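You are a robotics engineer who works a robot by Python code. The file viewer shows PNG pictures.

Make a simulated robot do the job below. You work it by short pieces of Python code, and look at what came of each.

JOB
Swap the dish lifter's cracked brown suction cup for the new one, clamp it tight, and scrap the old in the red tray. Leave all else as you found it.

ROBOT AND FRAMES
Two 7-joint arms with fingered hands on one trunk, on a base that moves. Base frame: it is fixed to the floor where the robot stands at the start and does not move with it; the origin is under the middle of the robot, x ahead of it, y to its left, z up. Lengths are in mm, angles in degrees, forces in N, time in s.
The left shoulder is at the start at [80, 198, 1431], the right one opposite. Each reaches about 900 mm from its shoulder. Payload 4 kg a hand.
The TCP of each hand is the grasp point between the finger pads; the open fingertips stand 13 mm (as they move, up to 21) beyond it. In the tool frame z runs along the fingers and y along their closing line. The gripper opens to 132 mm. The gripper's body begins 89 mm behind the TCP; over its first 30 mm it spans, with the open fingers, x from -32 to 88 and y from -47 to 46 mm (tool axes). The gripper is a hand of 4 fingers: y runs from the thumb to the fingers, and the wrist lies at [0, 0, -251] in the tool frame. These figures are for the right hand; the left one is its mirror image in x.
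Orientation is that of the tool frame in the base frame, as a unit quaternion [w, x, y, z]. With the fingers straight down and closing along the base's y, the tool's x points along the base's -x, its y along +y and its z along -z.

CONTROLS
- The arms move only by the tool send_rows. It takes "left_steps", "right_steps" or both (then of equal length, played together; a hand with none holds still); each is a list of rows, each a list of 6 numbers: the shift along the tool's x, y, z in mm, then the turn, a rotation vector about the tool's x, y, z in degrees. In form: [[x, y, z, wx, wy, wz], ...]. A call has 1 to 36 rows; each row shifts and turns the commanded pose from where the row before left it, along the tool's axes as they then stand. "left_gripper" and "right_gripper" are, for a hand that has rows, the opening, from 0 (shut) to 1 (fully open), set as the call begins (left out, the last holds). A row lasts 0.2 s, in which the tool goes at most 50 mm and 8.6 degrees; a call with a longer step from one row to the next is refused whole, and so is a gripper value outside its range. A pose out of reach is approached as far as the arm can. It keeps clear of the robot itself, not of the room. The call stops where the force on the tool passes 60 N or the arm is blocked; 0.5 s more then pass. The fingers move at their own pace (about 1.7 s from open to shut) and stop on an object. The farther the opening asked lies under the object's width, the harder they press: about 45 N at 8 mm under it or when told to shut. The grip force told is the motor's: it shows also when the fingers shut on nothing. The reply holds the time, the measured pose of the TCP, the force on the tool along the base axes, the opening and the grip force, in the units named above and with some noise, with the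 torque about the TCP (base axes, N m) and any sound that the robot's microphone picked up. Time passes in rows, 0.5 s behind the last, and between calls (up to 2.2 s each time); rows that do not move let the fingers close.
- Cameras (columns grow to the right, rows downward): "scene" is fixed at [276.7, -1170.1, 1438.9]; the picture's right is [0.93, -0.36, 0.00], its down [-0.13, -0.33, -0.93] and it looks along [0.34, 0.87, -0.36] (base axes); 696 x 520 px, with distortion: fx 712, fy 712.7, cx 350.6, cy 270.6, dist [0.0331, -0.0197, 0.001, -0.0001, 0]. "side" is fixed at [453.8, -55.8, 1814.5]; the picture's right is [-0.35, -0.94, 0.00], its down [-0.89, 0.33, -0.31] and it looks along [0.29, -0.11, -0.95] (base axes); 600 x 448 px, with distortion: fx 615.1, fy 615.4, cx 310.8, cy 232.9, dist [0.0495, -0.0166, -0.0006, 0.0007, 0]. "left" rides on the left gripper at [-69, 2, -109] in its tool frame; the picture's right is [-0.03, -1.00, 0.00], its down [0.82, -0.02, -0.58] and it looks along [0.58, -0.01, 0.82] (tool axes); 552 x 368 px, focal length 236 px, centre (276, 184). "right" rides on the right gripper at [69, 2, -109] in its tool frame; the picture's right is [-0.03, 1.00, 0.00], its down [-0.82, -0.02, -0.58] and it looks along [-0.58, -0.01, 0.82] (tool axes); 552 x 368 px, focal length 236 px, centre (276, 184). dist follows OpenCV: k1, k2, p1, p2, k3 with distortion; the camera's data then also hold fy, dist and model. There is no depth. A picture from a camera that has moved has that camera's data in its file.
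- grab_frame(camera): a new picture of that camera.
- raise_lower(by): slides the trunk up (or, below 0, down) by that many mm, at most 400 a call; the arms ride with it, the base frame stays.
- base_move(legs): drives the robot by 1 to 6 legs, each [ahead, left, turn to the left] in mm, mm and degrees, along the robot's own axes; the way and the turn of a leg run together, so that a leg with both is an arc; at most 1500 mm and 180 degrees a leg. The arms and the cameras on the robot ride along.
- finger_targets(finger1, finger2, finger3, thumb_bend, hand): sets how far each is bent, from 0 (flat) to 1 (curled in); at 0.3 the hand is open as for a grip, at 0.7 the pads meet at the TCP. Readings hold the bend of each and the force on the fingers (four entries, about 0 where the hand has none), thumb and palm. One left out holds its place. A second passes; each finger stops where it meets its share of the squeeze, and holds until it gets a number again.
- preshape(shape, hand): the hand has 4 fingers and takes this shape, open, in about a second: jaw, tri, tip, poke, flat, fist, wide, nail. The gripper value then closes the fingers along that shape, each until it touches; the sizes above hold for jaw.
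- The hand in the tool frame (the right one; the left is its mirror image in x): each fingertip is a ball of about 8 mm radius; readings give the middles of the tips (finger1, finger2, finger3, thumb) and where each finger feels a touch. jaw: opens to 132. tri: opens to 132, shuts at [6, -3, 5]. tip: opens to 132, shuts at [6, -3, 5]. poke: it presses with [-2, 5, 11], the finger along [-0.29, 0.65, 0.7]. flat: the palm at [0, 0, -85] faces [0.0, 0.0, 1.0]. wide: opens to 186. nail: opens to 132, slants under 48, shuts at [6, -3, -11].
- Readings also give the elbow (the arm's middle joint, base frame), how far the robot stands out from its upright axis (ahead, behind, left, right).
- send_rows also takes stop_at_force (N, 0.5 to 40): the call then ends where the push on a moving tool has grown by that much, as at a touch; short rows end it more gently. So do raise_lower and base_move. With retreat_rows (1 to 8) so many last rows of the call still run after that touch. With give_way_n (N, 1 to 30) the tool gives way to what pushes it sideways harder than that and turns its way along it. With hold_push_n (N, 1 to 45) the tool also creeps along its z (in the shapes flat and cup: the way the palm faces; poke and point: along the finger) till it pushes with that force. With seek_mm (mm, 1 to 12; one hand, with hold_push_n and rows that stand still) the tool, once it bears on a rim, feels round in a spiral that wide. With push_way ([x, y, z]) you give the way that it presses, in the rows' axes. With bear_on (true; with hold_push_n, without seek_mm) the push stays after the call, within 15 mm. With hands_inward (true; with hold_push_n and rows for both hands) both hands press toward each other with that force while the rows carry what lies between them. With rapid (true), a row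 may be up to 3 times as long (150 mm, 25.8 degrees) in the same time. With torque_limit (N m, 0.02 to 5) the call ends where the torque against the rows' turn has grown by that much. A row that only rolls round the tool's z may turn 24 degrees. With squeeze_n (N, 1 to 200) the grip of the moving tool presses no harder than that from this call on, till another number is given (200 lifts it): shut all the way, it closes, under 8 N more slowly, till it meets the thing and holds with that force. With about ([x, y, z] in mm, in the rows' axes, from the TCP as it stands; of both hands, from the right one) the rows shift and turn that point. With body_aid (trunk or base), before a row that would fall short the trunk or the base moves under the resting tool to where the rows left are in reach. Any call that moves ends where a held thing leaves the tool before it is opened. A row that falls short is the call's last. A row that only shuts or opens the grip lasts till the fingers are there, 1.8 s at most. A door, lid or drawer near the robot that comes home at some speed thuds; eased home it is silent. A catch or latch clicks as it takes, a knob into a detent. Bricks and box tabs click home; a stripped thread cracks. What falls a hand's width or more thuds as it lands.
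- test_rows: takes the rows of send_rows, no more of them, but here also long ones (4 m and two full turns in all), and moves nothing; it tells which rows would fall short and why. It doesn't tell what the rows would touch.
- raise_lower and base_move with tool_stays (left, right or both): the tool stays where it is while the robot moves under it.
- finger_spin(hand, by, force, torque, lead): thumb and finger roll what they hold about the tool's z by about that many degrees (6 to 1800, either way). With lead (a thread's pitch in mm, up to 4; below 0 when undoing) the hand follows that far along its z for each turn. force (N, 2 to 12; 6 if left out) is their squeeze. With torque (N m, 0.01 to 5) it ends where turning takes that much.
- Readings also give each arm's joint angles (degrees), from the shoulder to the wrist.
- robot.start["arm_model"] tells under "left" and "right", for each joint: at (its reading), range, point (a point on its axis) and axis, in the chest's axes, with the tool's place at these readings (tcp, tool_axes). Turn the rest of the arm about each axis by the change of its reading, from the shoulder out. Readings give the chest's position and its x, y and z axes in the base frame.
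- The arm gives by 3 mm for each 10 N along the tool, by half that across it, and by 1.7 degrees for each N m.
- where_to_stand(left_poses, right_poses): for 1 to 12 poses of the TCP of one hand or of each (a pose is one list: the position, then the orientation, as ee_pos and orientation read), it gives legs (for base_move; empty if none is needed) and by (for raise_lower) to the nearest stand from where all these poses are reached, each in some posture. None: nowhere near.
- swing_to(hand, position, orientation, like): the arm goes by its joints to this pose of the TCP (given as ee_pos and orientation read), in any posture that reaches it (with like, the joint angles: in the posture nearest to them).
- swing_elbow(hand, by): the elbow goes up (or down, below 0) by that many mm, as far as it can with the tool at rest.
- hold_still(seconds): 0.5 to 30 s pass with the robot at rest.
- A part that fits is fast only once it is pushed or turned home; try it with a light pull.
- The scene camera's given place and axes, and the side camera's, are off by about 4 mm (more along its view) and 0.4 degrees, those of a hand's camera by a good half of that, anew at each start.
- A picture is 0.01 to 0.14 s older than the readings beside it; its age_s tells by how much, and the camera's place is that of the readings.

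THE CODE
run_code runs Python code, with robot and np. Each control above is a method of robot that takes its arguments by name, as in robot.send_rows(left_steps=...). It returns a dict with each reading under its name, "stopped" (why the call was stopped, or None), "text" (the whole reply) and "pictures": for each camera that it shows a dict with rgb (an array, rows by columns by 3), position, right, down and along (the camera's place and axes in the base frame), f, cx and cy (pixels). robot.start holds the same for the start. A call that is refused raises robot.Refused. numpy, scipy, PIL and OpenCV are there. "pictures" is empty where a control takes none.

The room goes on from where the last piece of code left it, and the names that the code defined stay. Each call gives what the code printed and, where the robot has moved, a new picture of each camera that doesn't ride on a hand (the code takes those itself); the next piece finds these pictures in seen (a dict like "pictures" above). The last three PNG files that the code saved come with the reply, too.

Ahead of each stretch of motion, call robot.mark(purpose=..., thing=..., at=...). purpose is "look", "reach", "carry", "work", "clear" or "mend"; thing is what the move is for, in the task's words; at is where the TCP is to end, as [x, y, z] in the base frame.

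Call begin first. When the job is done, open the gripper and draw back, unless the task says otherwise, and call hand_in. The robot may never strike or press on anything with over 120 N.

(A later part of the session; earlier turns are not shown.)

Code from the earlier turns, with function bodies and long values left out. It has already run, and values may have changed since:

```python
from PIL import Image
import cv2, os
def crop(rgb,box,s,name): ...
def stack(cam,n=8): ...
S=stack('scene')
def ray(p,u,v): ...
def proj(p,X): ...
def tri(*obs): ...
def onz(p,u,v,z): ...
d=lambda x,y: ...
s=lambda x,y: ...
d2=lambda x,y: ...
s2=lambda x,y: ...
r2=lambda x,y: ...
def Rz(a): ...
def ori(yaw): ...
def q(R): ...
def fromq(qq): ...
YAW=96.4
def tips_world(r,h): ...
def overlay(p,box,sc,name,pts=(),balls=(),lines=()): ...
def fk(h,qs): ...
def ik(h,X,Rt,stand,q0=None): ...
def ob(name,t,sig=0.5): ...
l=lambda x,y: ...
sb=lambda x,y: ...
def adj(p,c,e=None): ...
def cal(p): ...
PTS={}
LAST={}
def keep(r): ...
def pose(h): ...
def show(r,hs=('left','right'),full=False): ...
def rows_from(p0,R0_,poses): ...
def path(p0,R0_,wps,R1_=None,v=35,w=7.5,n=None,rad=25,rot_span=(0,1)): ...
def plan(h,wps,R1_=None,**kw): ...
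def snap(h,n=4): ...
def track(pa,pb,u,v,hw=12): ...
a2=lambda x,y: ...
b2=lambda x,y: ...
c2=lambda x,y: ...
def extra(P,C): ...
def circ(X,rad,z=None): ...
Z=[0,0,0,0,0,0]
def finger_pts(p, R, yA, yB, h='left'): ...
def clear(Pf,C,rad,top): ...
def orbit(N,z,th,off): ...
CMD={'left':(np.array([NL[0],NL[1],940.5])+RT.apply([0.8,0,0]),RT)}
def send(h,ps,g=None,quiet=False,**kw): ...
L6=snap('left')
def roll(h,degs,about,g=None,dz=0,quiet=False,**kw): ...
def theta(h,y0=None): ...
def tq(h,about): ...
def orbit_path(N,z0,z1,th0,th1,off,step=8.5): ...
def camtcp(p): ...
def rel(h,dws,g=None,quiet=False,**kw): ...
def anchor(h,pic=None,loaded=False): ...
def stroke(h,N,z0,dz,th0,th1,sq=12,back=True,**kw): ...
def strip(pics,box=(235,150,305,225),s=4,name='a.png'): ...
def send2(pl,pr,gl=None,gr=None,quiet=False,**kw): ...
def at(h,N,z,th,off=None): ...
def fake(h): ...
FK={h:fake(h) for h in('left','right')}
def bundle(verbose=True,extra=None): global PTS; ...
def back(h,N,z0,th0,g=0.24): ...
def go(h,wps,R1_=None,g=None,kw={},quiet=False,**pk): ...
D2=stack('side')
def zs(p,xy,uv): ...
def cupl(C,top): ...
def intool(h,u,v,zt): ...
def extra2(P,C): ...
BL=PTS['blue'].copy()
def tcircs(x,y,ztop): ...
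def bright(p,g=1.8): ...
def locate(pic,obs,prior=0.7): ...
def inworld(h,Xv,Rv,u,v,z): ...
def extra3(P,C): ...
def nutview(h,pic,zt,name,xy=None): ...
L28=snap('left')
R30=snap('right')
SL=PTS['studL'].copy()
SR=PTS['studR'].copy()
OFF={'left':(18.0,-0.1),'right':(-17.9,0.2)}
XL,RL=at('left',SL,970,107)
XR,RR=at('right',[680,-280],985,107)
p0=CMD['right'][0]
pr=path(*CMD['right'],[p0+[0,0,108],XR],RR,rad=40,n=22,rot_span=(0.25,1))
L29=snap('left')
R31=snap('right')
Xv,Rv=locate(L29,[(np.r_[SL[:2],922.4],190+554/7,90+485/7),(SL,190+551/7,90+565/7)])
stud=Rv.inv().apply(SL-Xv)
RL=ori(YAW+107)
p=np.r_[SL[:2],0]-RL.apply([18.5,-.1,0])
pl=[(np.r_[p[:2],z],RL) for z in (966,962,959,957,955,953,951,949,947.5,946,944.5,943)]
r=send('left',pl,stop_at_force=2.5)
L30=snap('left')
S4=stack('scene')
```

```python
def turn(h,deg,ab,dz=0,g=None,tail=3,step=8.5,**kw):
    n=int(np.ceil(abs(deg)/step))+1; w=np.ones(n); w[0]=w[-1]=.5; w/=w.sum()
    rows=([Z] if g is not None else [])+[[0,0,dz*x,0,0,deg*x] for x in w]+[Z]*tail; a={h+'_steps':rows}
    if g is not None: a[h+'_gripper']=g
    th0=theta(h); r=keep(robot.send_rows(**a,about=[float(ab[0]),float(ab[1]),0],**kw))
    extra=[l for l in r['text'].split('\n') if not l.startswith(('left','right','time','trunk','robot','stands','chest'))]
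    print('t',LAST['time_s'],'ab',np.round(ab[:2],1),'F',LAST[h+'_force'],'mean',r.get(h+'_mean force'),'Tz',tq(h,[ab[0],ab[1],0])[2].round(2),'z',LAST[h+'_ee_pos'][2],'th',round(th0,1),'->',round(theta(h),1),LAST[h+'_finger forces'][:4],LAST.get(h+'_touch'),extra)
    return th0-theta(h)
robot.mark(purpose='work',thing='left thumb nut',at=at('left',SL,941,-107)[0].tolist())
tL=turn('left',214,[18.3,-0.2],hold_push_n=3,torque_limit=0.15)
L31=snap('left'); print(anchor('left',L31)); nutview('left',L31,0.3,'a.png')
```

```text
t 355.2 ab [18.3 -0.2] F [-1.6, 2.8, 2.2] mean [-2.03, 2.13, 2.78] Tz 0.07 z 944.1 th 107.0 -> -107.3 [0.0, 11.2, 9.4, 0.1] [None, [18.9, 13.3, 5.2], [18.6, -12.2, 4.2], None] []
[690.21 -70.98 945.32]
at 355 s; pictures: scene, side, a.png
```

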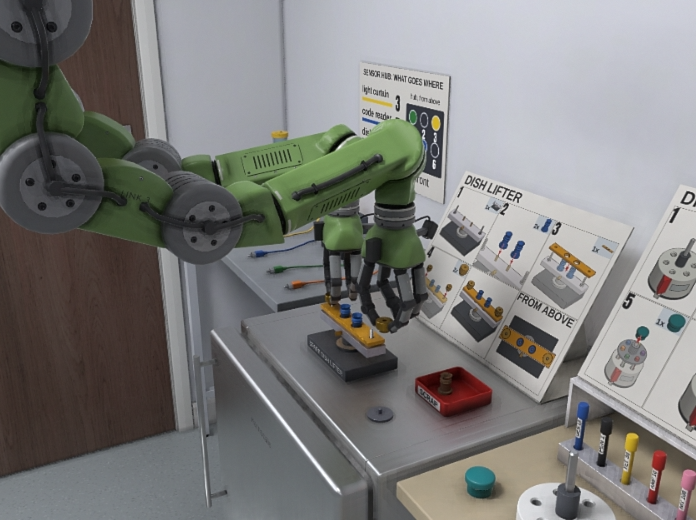

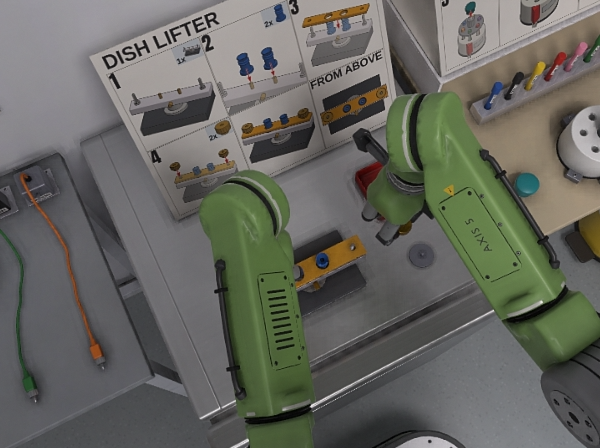

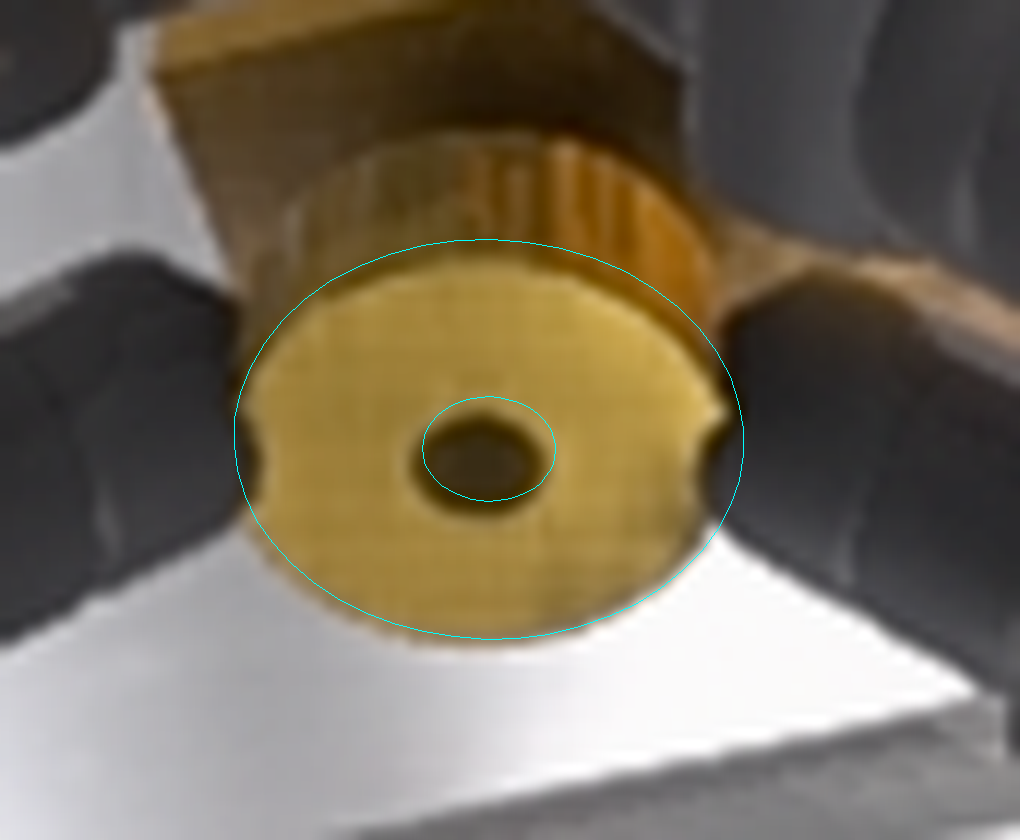

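```python
BIAS={'left':np.zeros(3),'right':np.zeros(3)}; OFF={'left':(18.2,-0.1),'right':(-18.1,0.1)}
def about_est(h,N,po):
    X=anchor(h,po); R=CMD[h][1]; ab=R.inv().apply(np.array([N[0],N[1],X[2]])-X); return 0.7*ab[:2]+0.3*np.array(OFF[h])
def hole(h,po,ztop):
    """centre of the nut's bore in the tool frame, from the picture"""
    g=cv2.GaussianBlur(po['rgb'][...,0].astype(np.float32),(0,0),0.6); cf=cal(FK[h]); zt=CMD[h][0][2]-ztop
    t=np.linspace(0,2*np.pi,24,endpoint=False); best=None
    for dx in np.arange(-4,4.01,.2):
        for dy in np.arange(-4,4.01,.2):
            c=np.array([OFF[h][0]+dx,OFF[h][1]+dy])
            def samp(rad):
                uv=proj(cf,np.stack([c[0]+rad*np.cos(t),c[1]+rad*np.sin(t),np.full_like(t,zt)],1))-.5
                return cv2.remap(g,uv[:,0].astype(np.float32)[None],uv[:,1].astype(np.float32)[None],cv2.INTER_LINEAR).mean()
            sc=samp(4.3)-samp(2.7)
            if best is None or sc>best[0]: best=(sc,c)
    return best[1]
def down_stroke(h,N,ztop,sq=12,lim=0.15,deg=214,**kw):
    BIAS[h]*=0.5
    if not back(h,N,ztop-0.6,107): return None,0
    po=snap(h,2); ab=about_est(h,N,po); hv=hole(h,po,ztop); print('start',CMD[h][0].round(1),'pose',ab.round(1),'seen',hv.round(1))
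    if np.linalg.norm(hv-ab)<2.5: ab=0.4*ab+0.6*hv
    d_=turn(h,deg,ab,dz=1.4*deg/214,g=0,squeeze_n=sq,torque_limit=lim,**kw); return po,d_%360
tL=214; pics=[]
for i in range(3):
    po,d_=down_stroke('left',SL,945.3-tL/360); tL+=d_
    if po is None: break
    pics.append(po)
    if LAST['stopped'] or max(map(abs,LAST['left_force']))>9: break
print(tL,LAST['right_ee_pos']); pics.append(snap('left')); strip(pics)
```

```text
start [655.6 -75.4 944.1] pose [18.3 -0.6] seen [20.4  0.3]
t 370.7 ab [19.6 -0. ] F [-6.8, -1.1, 3.4] mean [-6.52, -1.28, 3.4] Tz 0.01 z 941.3 th 107.1 -> -106.6 [0.1, 11.1, 13.3, 0.0] [None, [17.7, 12.5, 4.3], [19.2, -13.3, 4.4], None] []
start [655.  -73.6 942.6] pose [18.2  0.7] seen [18.2  0.7]
t 385.7 ab [18.2  0.7] F [1.1, 0.6, 2.8] mean [0.86, 0.1, 2.11] Tz 0.03 z 941.8 th 106.9 -> -106.8 [0.1, 11.9, 11.2, 0.1] [None, [18.6, 13.3, 5.1], [19.5, -11.5, 5.0], None] []
start [657.  -74.3 943.1] pose [17.2 -0.2] seen [17.2 -0.1]
t 400.1 ab [17.2 -0.2] F [-0.7, 0.8, 1.1] mean [-1.63, 1.38, 1.6] Tz 0.02 z 942.2 th 107.1 -> -107.2 [0.1, 11.9, 10.9, 0.1] [None, [16.5, 12.0, 4.9], [18.7, -12.5, 4.9], None] []
855.8354153904193 [695.3, -273.2, 991.3]
at 400 s; pictures: scene, side, a.png
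```

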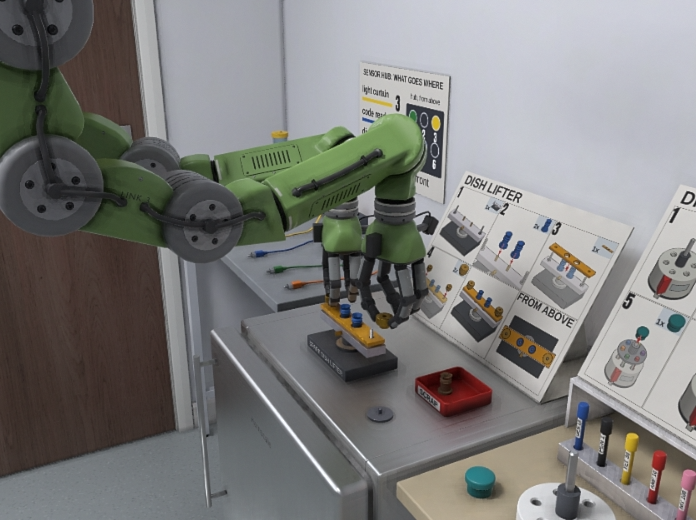

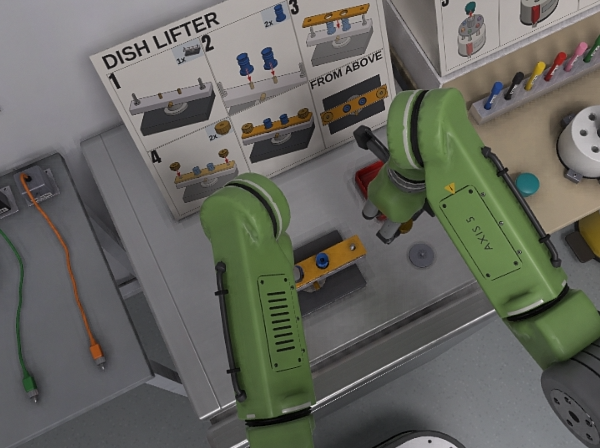

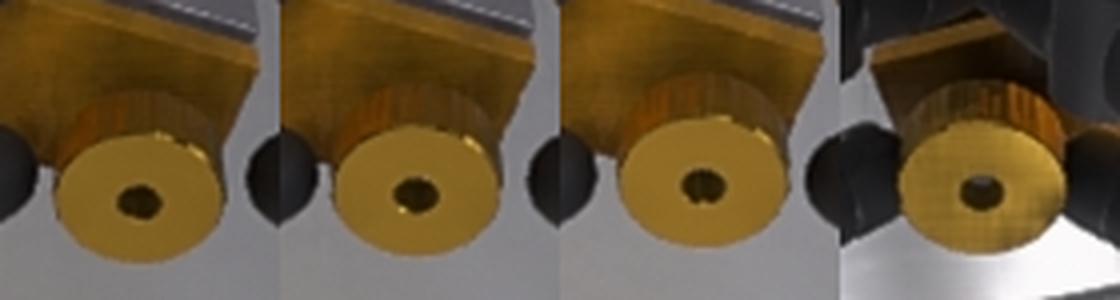

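```python
pics=[]
for i in range(4):
    po,d_=down_stroke('left',SL,max(941.3,945.3-tL/360),sq=12 if tL<1200 else 20); tL+=d_
    if po is None: break
    pics.append(po)
    if LAST['stopped'] or max(map(abs,LAST['left_force']))>9 or tL>1450: break
print(tL,LAST['right_ee_pos']); pics.append(snap('left')); strip(pics)
```

```text
start [655.3 -73.4 941.3] pose [18.   0.9] seen [19.4  1.5]
t 417.9 ab [18.8  1.2] F [-5.1, 1.2, 2.0] mean [-3.68, 0.5, 2.15] Tz 0.04 z 939.3 th 107.5 -> -107.1 [0.1, 10.8, 10.7, 0.0] [None, [18.1, 13.9, 3.7], [18.8, -11.6, 3.8], None] []
start [655.9 -73.1 940. ] pose [17.5  0.8] seen [17.8  1.3]
t 436.8 ab [17.7  1.1] F [0.8, 0.4, 1.8] mean [2.11, 0.55, 1.77] Tz 0.01 z 939.9 th 107.0 -> -106.7 [0.0, 12.2, 11.6, 0.1] [None, [17.9, 13.3, 4.7], [19.1, -11.4, 5.4], None] []
start [654.  -74.5 941.3] pose [19.1  0.4] seen [20.4  1.3]
t 455.4 ab [19.9  0.9] F [3.7, -3.6, -1.3] mean None Tz 0.03 z 940.9 th 107.0 -> -102.9 [0.0, 15.3, 18.5, 0.1] [None, [20.4, 12.3, 4.1], [19.4, -11.9, 4.3], None] ['stopped in row 28 (left hand): the torque grew by the amount asked; the commanded pose is now the measured one']
1494.1283839837354 [693.6, -272.3, 991.5]
at 455 s; pictures: scene, side, a.png
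```

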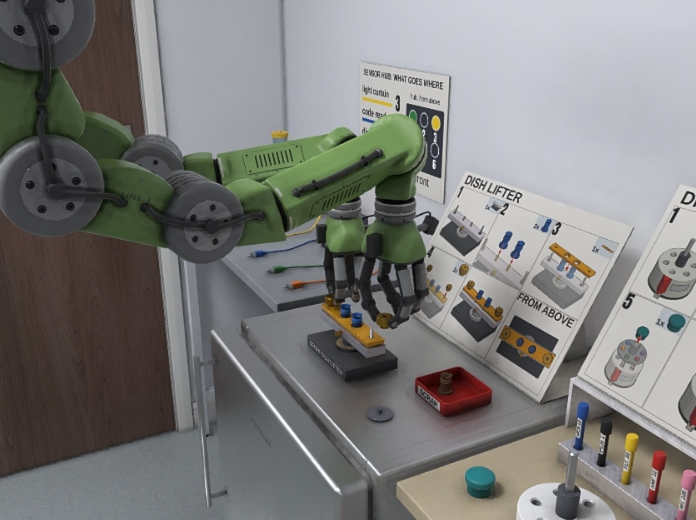

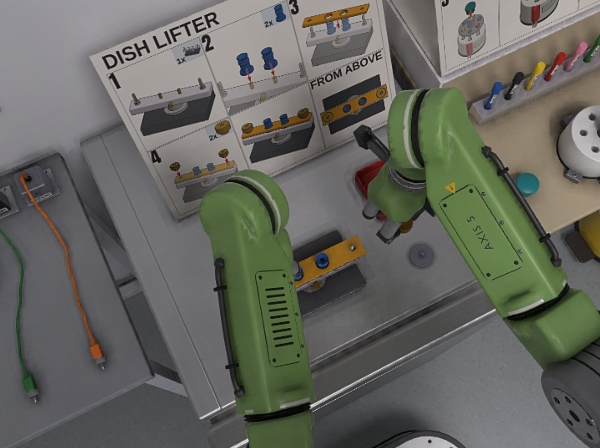

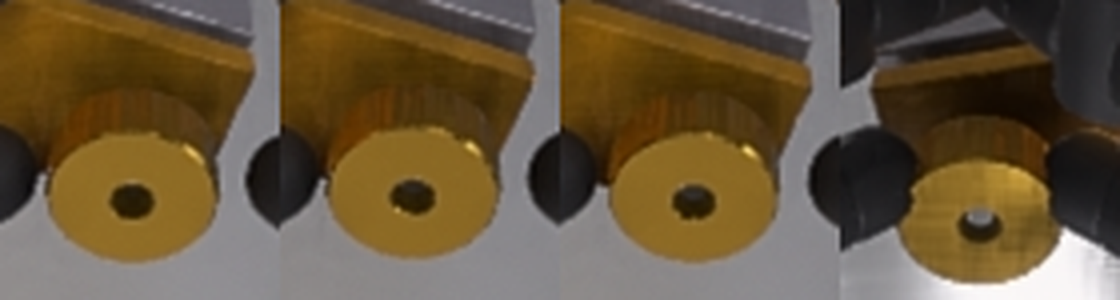

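```python
L32=pics[-1]; anchor('left',L32); print(CMD['left'][0],hole('left',L32,941.3),LAST['left_fingertips'],LAST['left_wrist_torque'])
im=np.hstack([x['rgb'][150:230,232:308] for x in (L6,L32)]); Image.fromarray(im).resize((1368,720),Image.LANCZOS).save('a.png')
S5=stack('scene'); im=np.hstack([x['rgb'][285:320,315:355] for x in (S,S5)]); Image.fromarray(im).resize((1280,560),Image.LANCZOS).save('b.png')
```

```text
[696.23 -70.41 940.73] [22.2  0.5] [[-18.0, 6.1, 4.7], [18.1, 17.0, 4.1], [17.8, -16.8, 4.4], [-18.2, -5.1, 3.8]] [-0.02, -0.07, 0.09]
at 455 s; pictures: a.png, b.png
```

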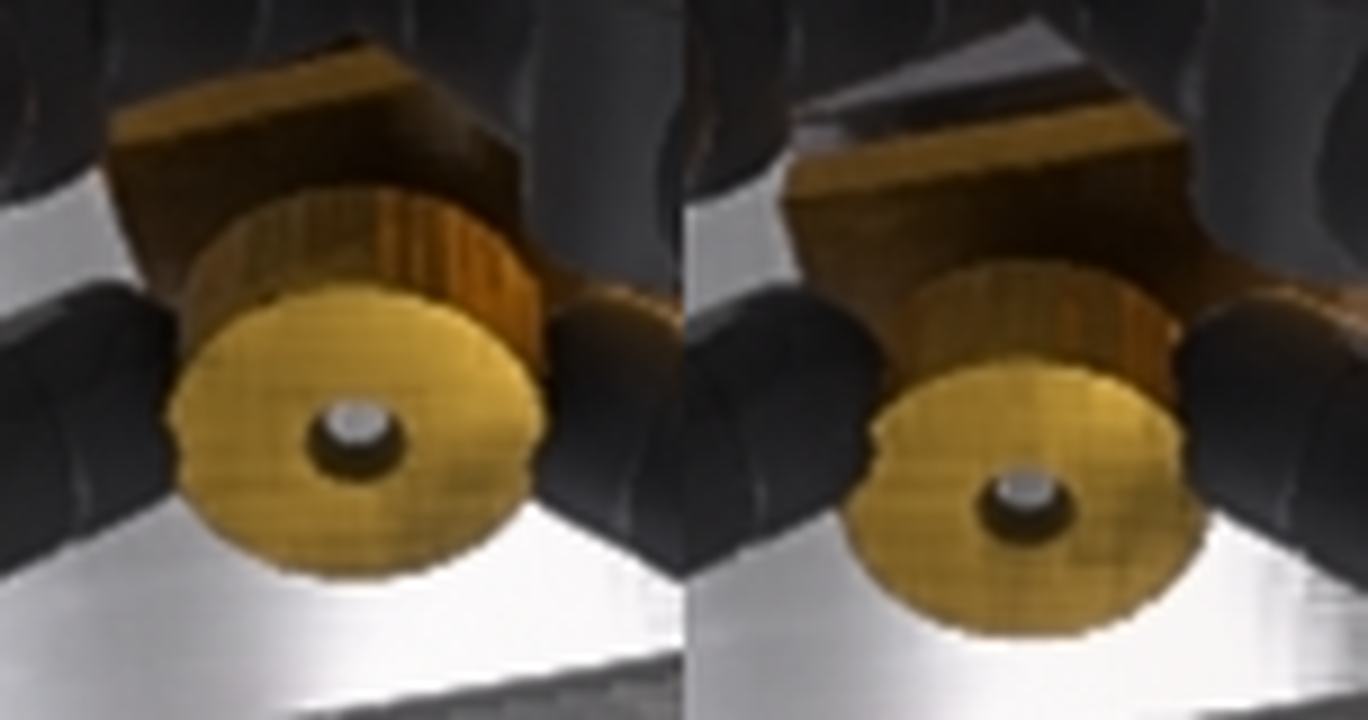

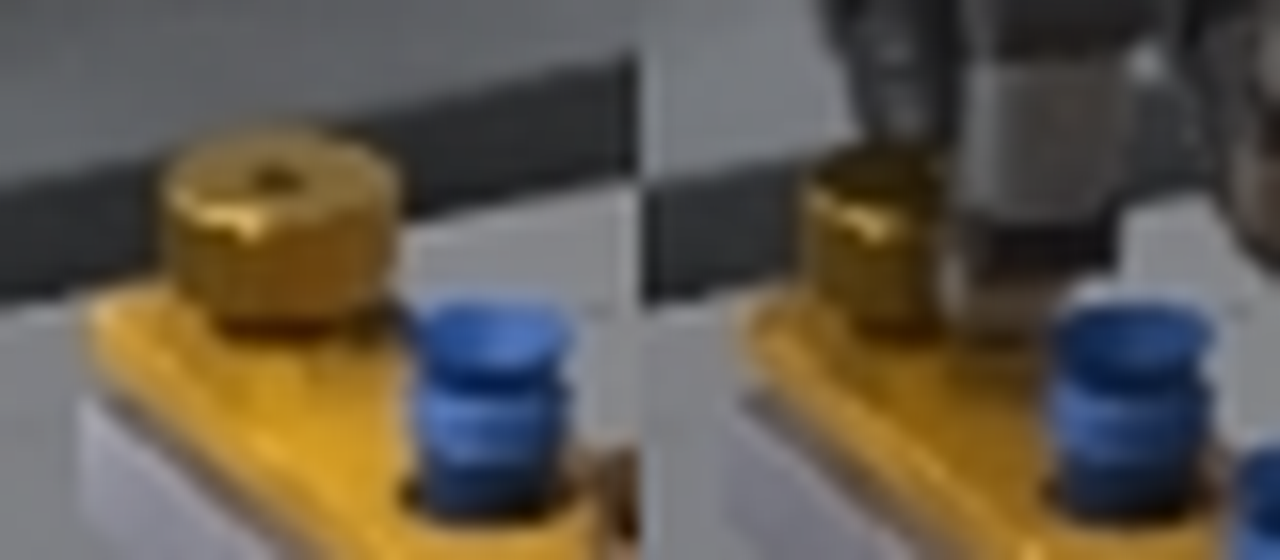

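```python
BIAS['left']*=0
ok=back('left',SL,940.4,-55)
po=snap('left'); ab=about_est('left',SL,po); hv=hole('left',po,941.3); print(ok,CMD['left'][0].round(1),ab,hv)
nutview('left',po,CMD['left'][0][2]-941.3,'a.png')
```

```text
True [684.8 -55.4 939.9] [17.62 -0.42] [17.8 -0.5]
at 459 s; pictures: scene, side, a.png
```

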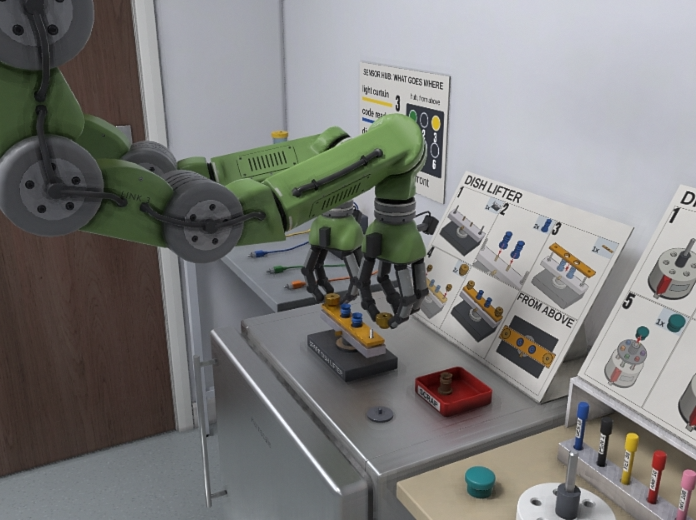

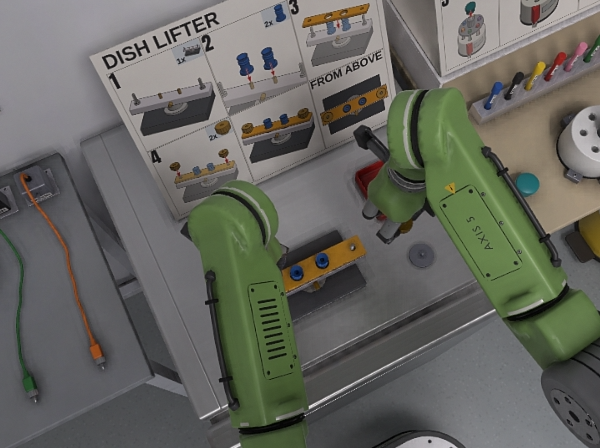

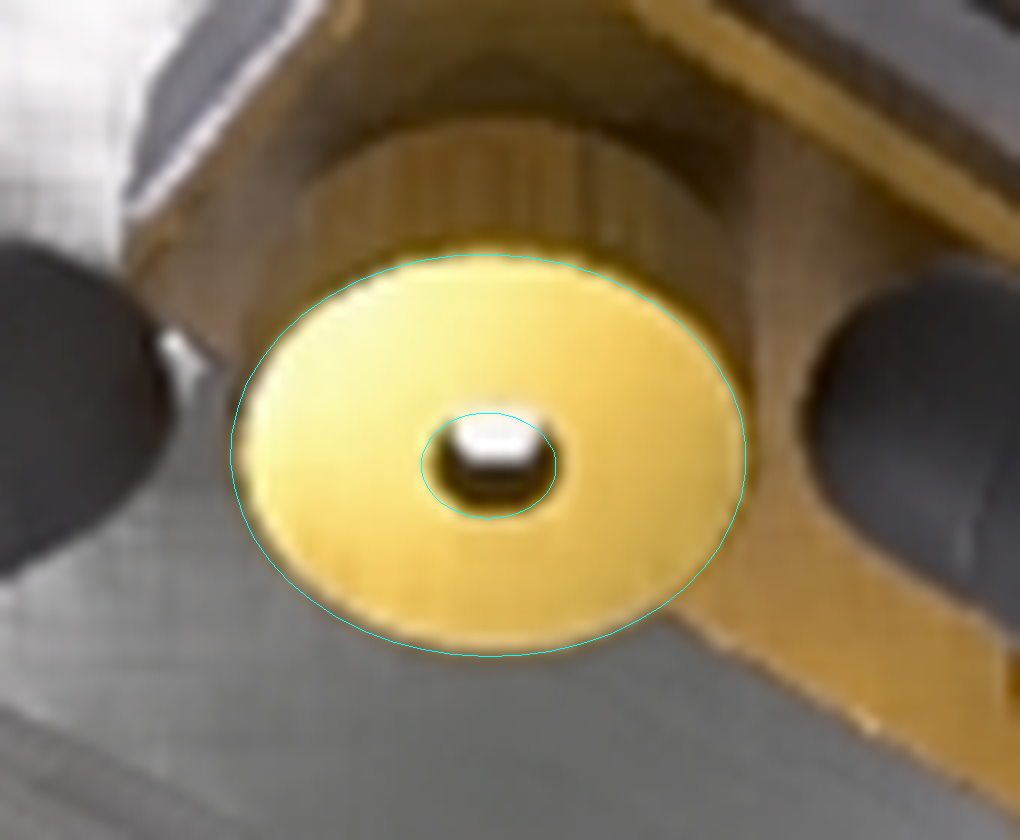

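```python
r=robot.send_rows(left_steps=[Z]*3,left_gripper=0,squeeze_n=30); keep(r); print(LAST['left_finger forces'],LAST['left_touch'],tq('left',[17.9,-.4,0]),LAST['left_force'])
La=snap('left')
d_=turn('left',8,[17.9,-0.4],step=2,torque_limit=0.28)
Lb=snap('left'); print(LAST['left_fingertips'])
im=np.hstack([x['rgb'][150:230,222:318] for x in (La,Lb)]); Image.fromarray(im).resize((1344,560),Image.LANCZOS).save('a.png')
```

```text
[0.1, 26.1, 25.0, 0.0, 0.0, 0.0] [None, [17.4, 12.0, 3.9], [18.9, -13.8, 4.2], None] [-0.01  0.01  0.1 ] [-1.8, -0.6, -3.2]
t 466.5 ab [17.9 -0.4] F [-0.6, -0.8, -3.4] mean [-0.8, -0.7, -4.29] Tz 0.13 z 938.0 th -54.7 -> -62.6 [0.1, 26.7, 26.2, 0.0] [None, [18.3, 12.5, 4.0], [19.0, -13.8, 3.4], None] []
[[-18.5, 5.5, 4.4], [17.8, 15.8, 3.9], [17.2, -17.8, 3.4], [-17.6, -2.1, 2.9]]
at 467 s; pictures: scene, side, a.png
```

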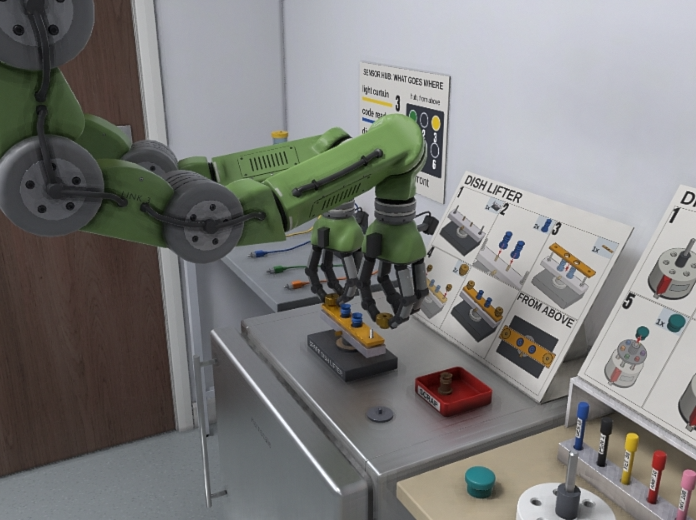

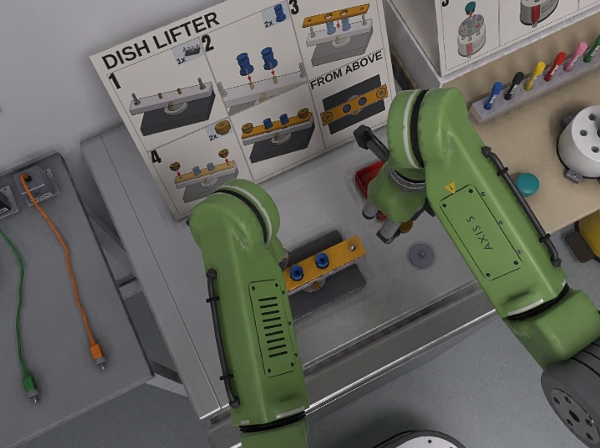

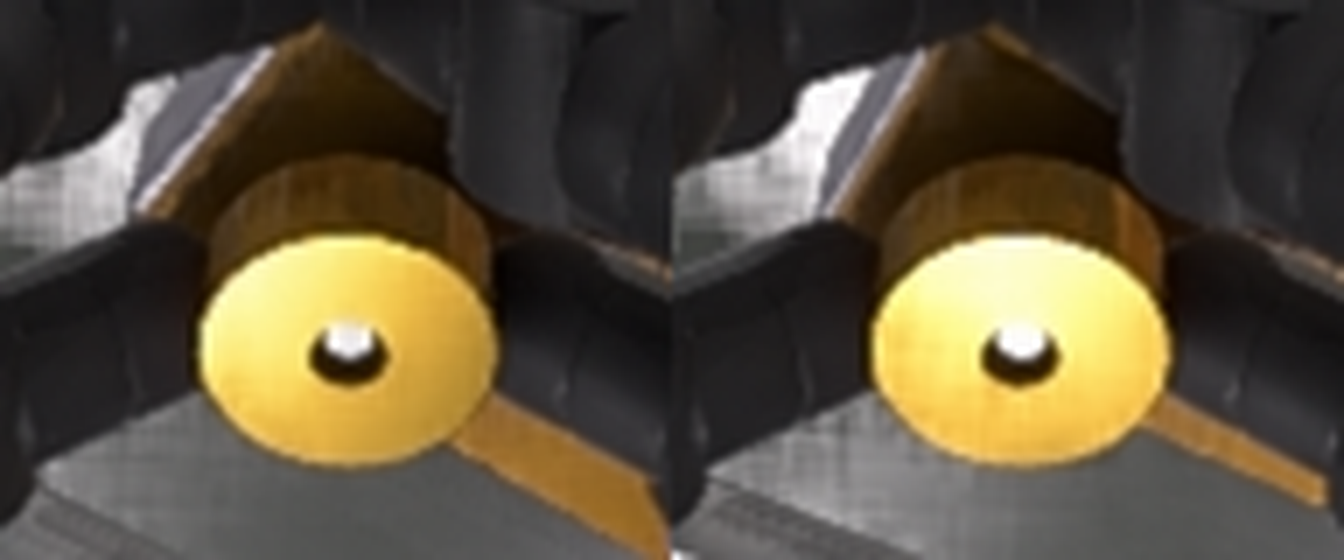

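```python
d_=turn('left',36,[17.9,-0.4],step=3,torque_limit=0.17,tail=0)
print(LAST['left_wrist_torque'],LAST['left_fingertips'])
Lc=snap('left')
im=np.hstack([x['rgb'][150:230,222:318] for x in (Lb,Lc)]); Image.fromarray(im).resize((1344,560),Image.LANCZOS).save('a.png')
```

```text
t 471.7 ab [17.9 -0.4] F [-8.7, 2.8, -1.8] mean None Tz 0.23 z 938.1 th -62.6 -> -98.3 [0.0, 28.5, 22.6, 0.0] [None, [16.2, 11.9, 4.3], [16.6, -11.4, 2.7], None] []
[0.01, -0.02, 0.18] [[-18.5, 5.5, 4.4], [17.8, 15.8, 3.9], [17.6, -16.8, 2.8], [-17.6, -2.1, 2.9]]
at 472 s; pictures: scene, side, a.png
```

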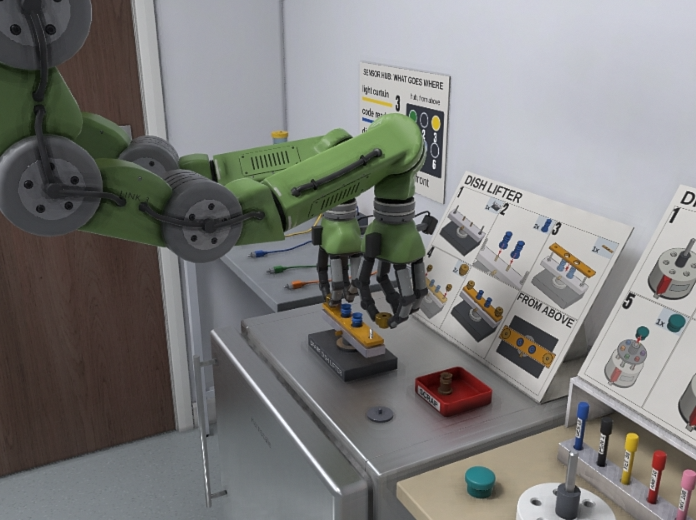

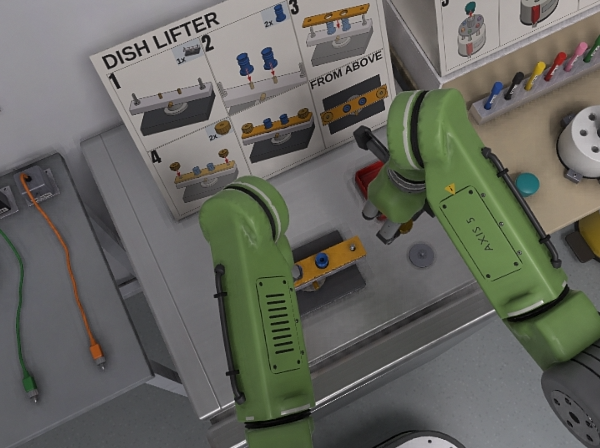

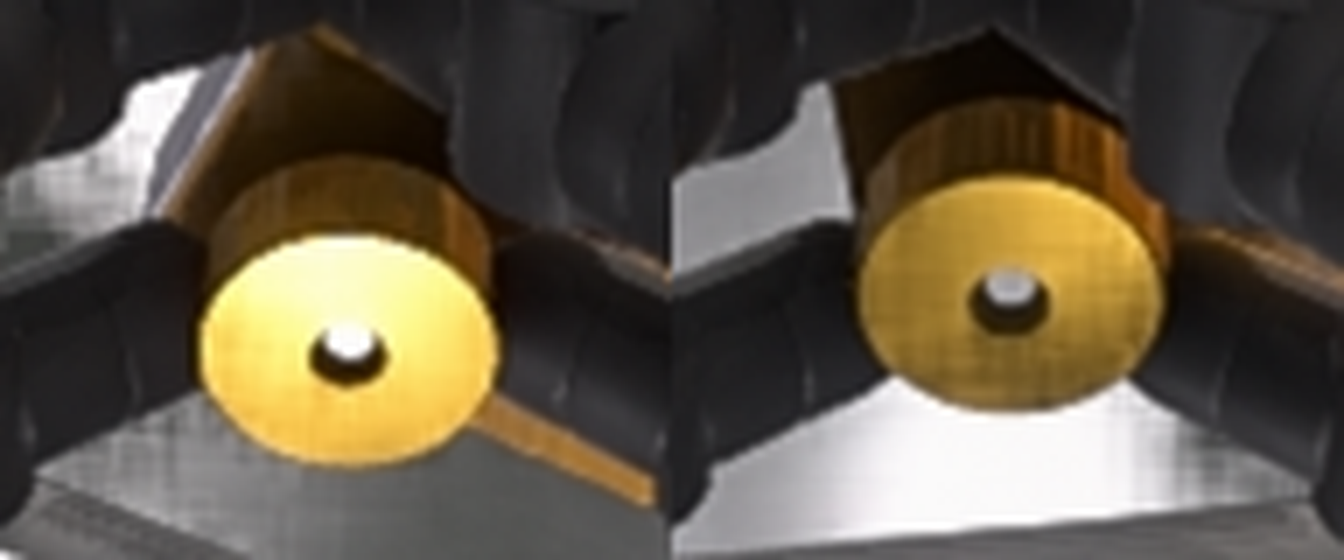

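```python
X=anchor('left',Lc); R=CMD['left'][1]; print(X,R.inv().apply(np.r_[SL[:2],X[2]]-X),R.apply([0,0,1]),intool('left',222+(1010-672)/7,150+302/7,X[2]-941.3))
D3=stack('side'); D3['cam']='side'; S6=stack('scene'); S6['cam']='scene'
im=np.hstack([x['rgb'][222:312,290:376] for x in (D2,D3)]); Image.fromarray(im).resize((1376,720),Image.LANCZOS).save('a.png')
im=np.hstack([x['rgb'][290:385,300:402] for x in (S,S6)]); Image.fromarray(im).resize((1428,665),Image.LANCZOS).save('b.png')
```

```text
[687.07 -67.95 938.16] [14.9   0.05  0.07] [-0.  0. -1.] [12.5   0.2  -3.14]
at 473 s; pictures: a.png, b.png
```

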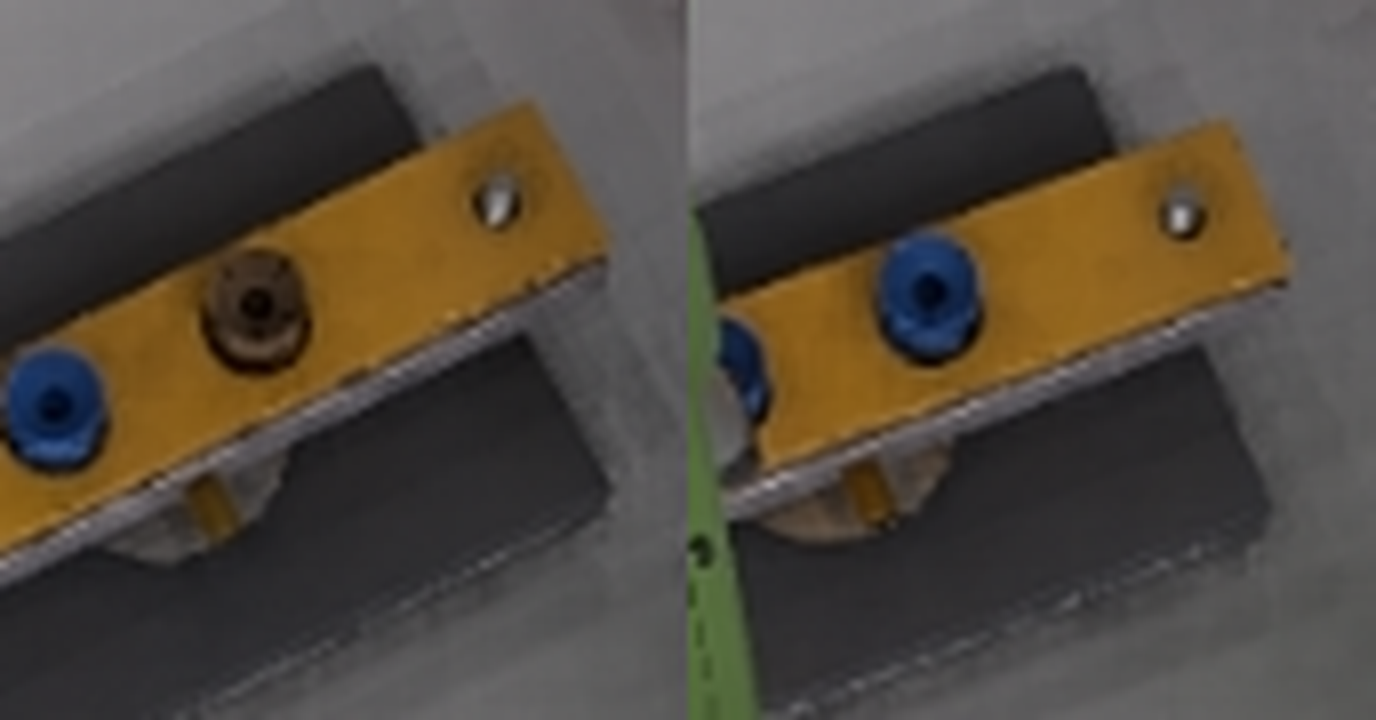

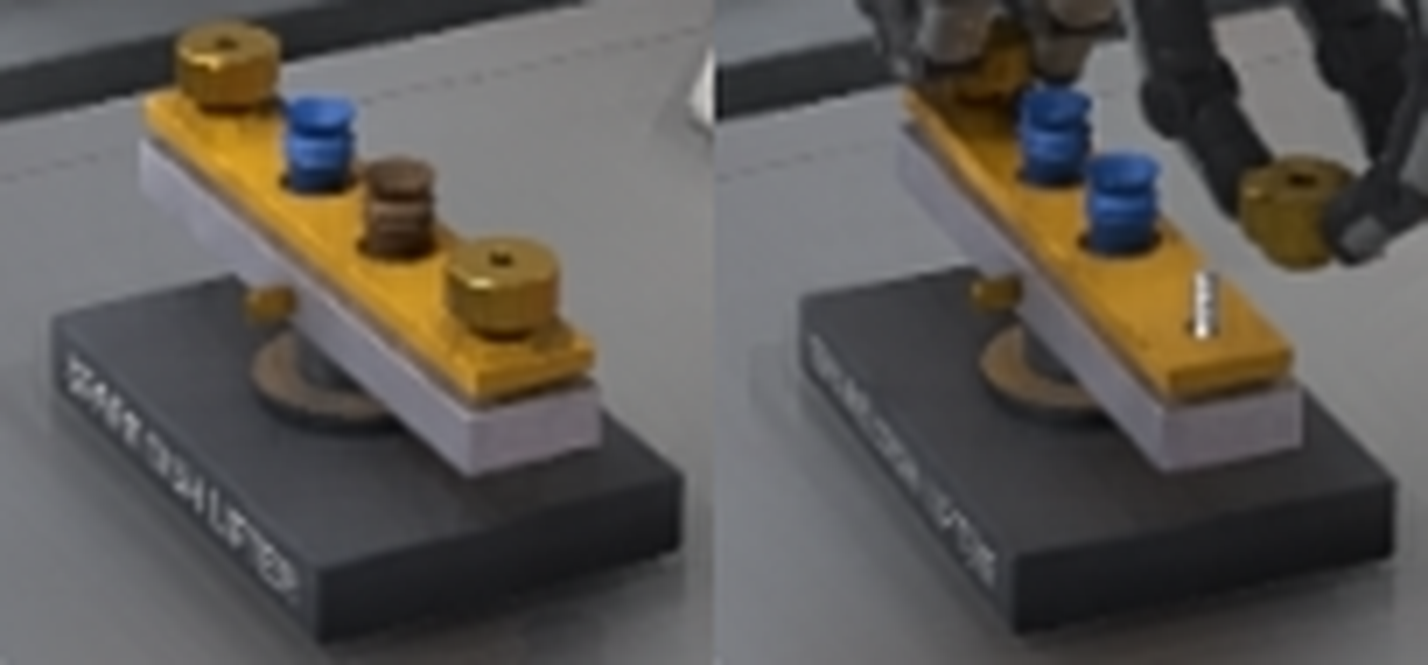

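```python
anchor('left',Lc,loaded=False); anchor('right')
p0,R0_=CMD['left']
pl=[CMD['left']]*3+path(p0,R0_,[p0+[0,0,55],[640,40,1015]],R0_,rad=30,n=9)
robot.mark(purpose='clear',thing='left thumb nut',at=[640,40,1015])
r=send2(pl,[CMD['right']],gl=0.27,quiet=True); show(r)
D4=stack('side'); D4['cam']='side'; S7=stack('scene'); S7['cam']='scene'; L33=snap('left'); R32=snap('right')
crop(D4['rgb'],(240,215,380,335),8,'a.png'); crop(S7['rgb'],(300,285,410,385),10,'b.png'); crop(R32['rgb'],(0,0,552,368),2,'c.png')
```

```text
stopped: None
  time_s: 478.3
  left_ee_pos: [644.6, 40.0, 1018.0]
  left_orientation: [0.001, 0.02, 1.0, 0.0]
  left_force: [-0.2, 0.0, 0.3]
  left_wrist_torque: [0.01, 0.01, 0.0]
  left_gripper_width: 35.6
  left_finger_force: 0.1
  left_finger forces: [0.0, 0.0, 0.1, 0.1, 0.0, 0.1]
  left_fingertips: [[-17.6, 25.5, 4.7], [17.3, 26.0, 5.0], [17.9, -26.1, 5.0], [-18.1, -26.4, 5.1]]
  left_joint angles: [-3.3, -6.1, 62.0, 54.2, 124.6, 141.9, -150.9]
  right_ee_pos: [694.9, -273.0, 996.3]
  right_orientation: [-0.003, 0.979, 0.201, 0.001]
  right_force: [-0.7, 0.0, -0.8]
  right_wrist_torque: [0.01, 0.0, -0.02]
  right_gripper_width: 3.8
  right_finger_force: 11.4
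  right_finger forces: [0.1, 8.8, 8.8, 0.0, 0.0, 0.1]
  right_fingertips: [[18.9, 6.3, 3.8], [-17.7, 17.5, 3.9], [-18.1, -15.0, 3.7], [18.6, -2.3, 3.7]]
  right_touch: [-, [-19.4, 12.2, 4.7], [-17.4, -11.4, 3.9], -]
  right_joint angles: [-6.4, -1.7, 57.6, 50.1, 130.9, 133.8, -149.8]
  left joints allow a turn about the tool's z of: [30.0, -340.0]
  right joints allow a turn about the tool's z of: [340.0, -30.0]
at 478 s; pictures: scene, side, a.png, b.png, c.png
```

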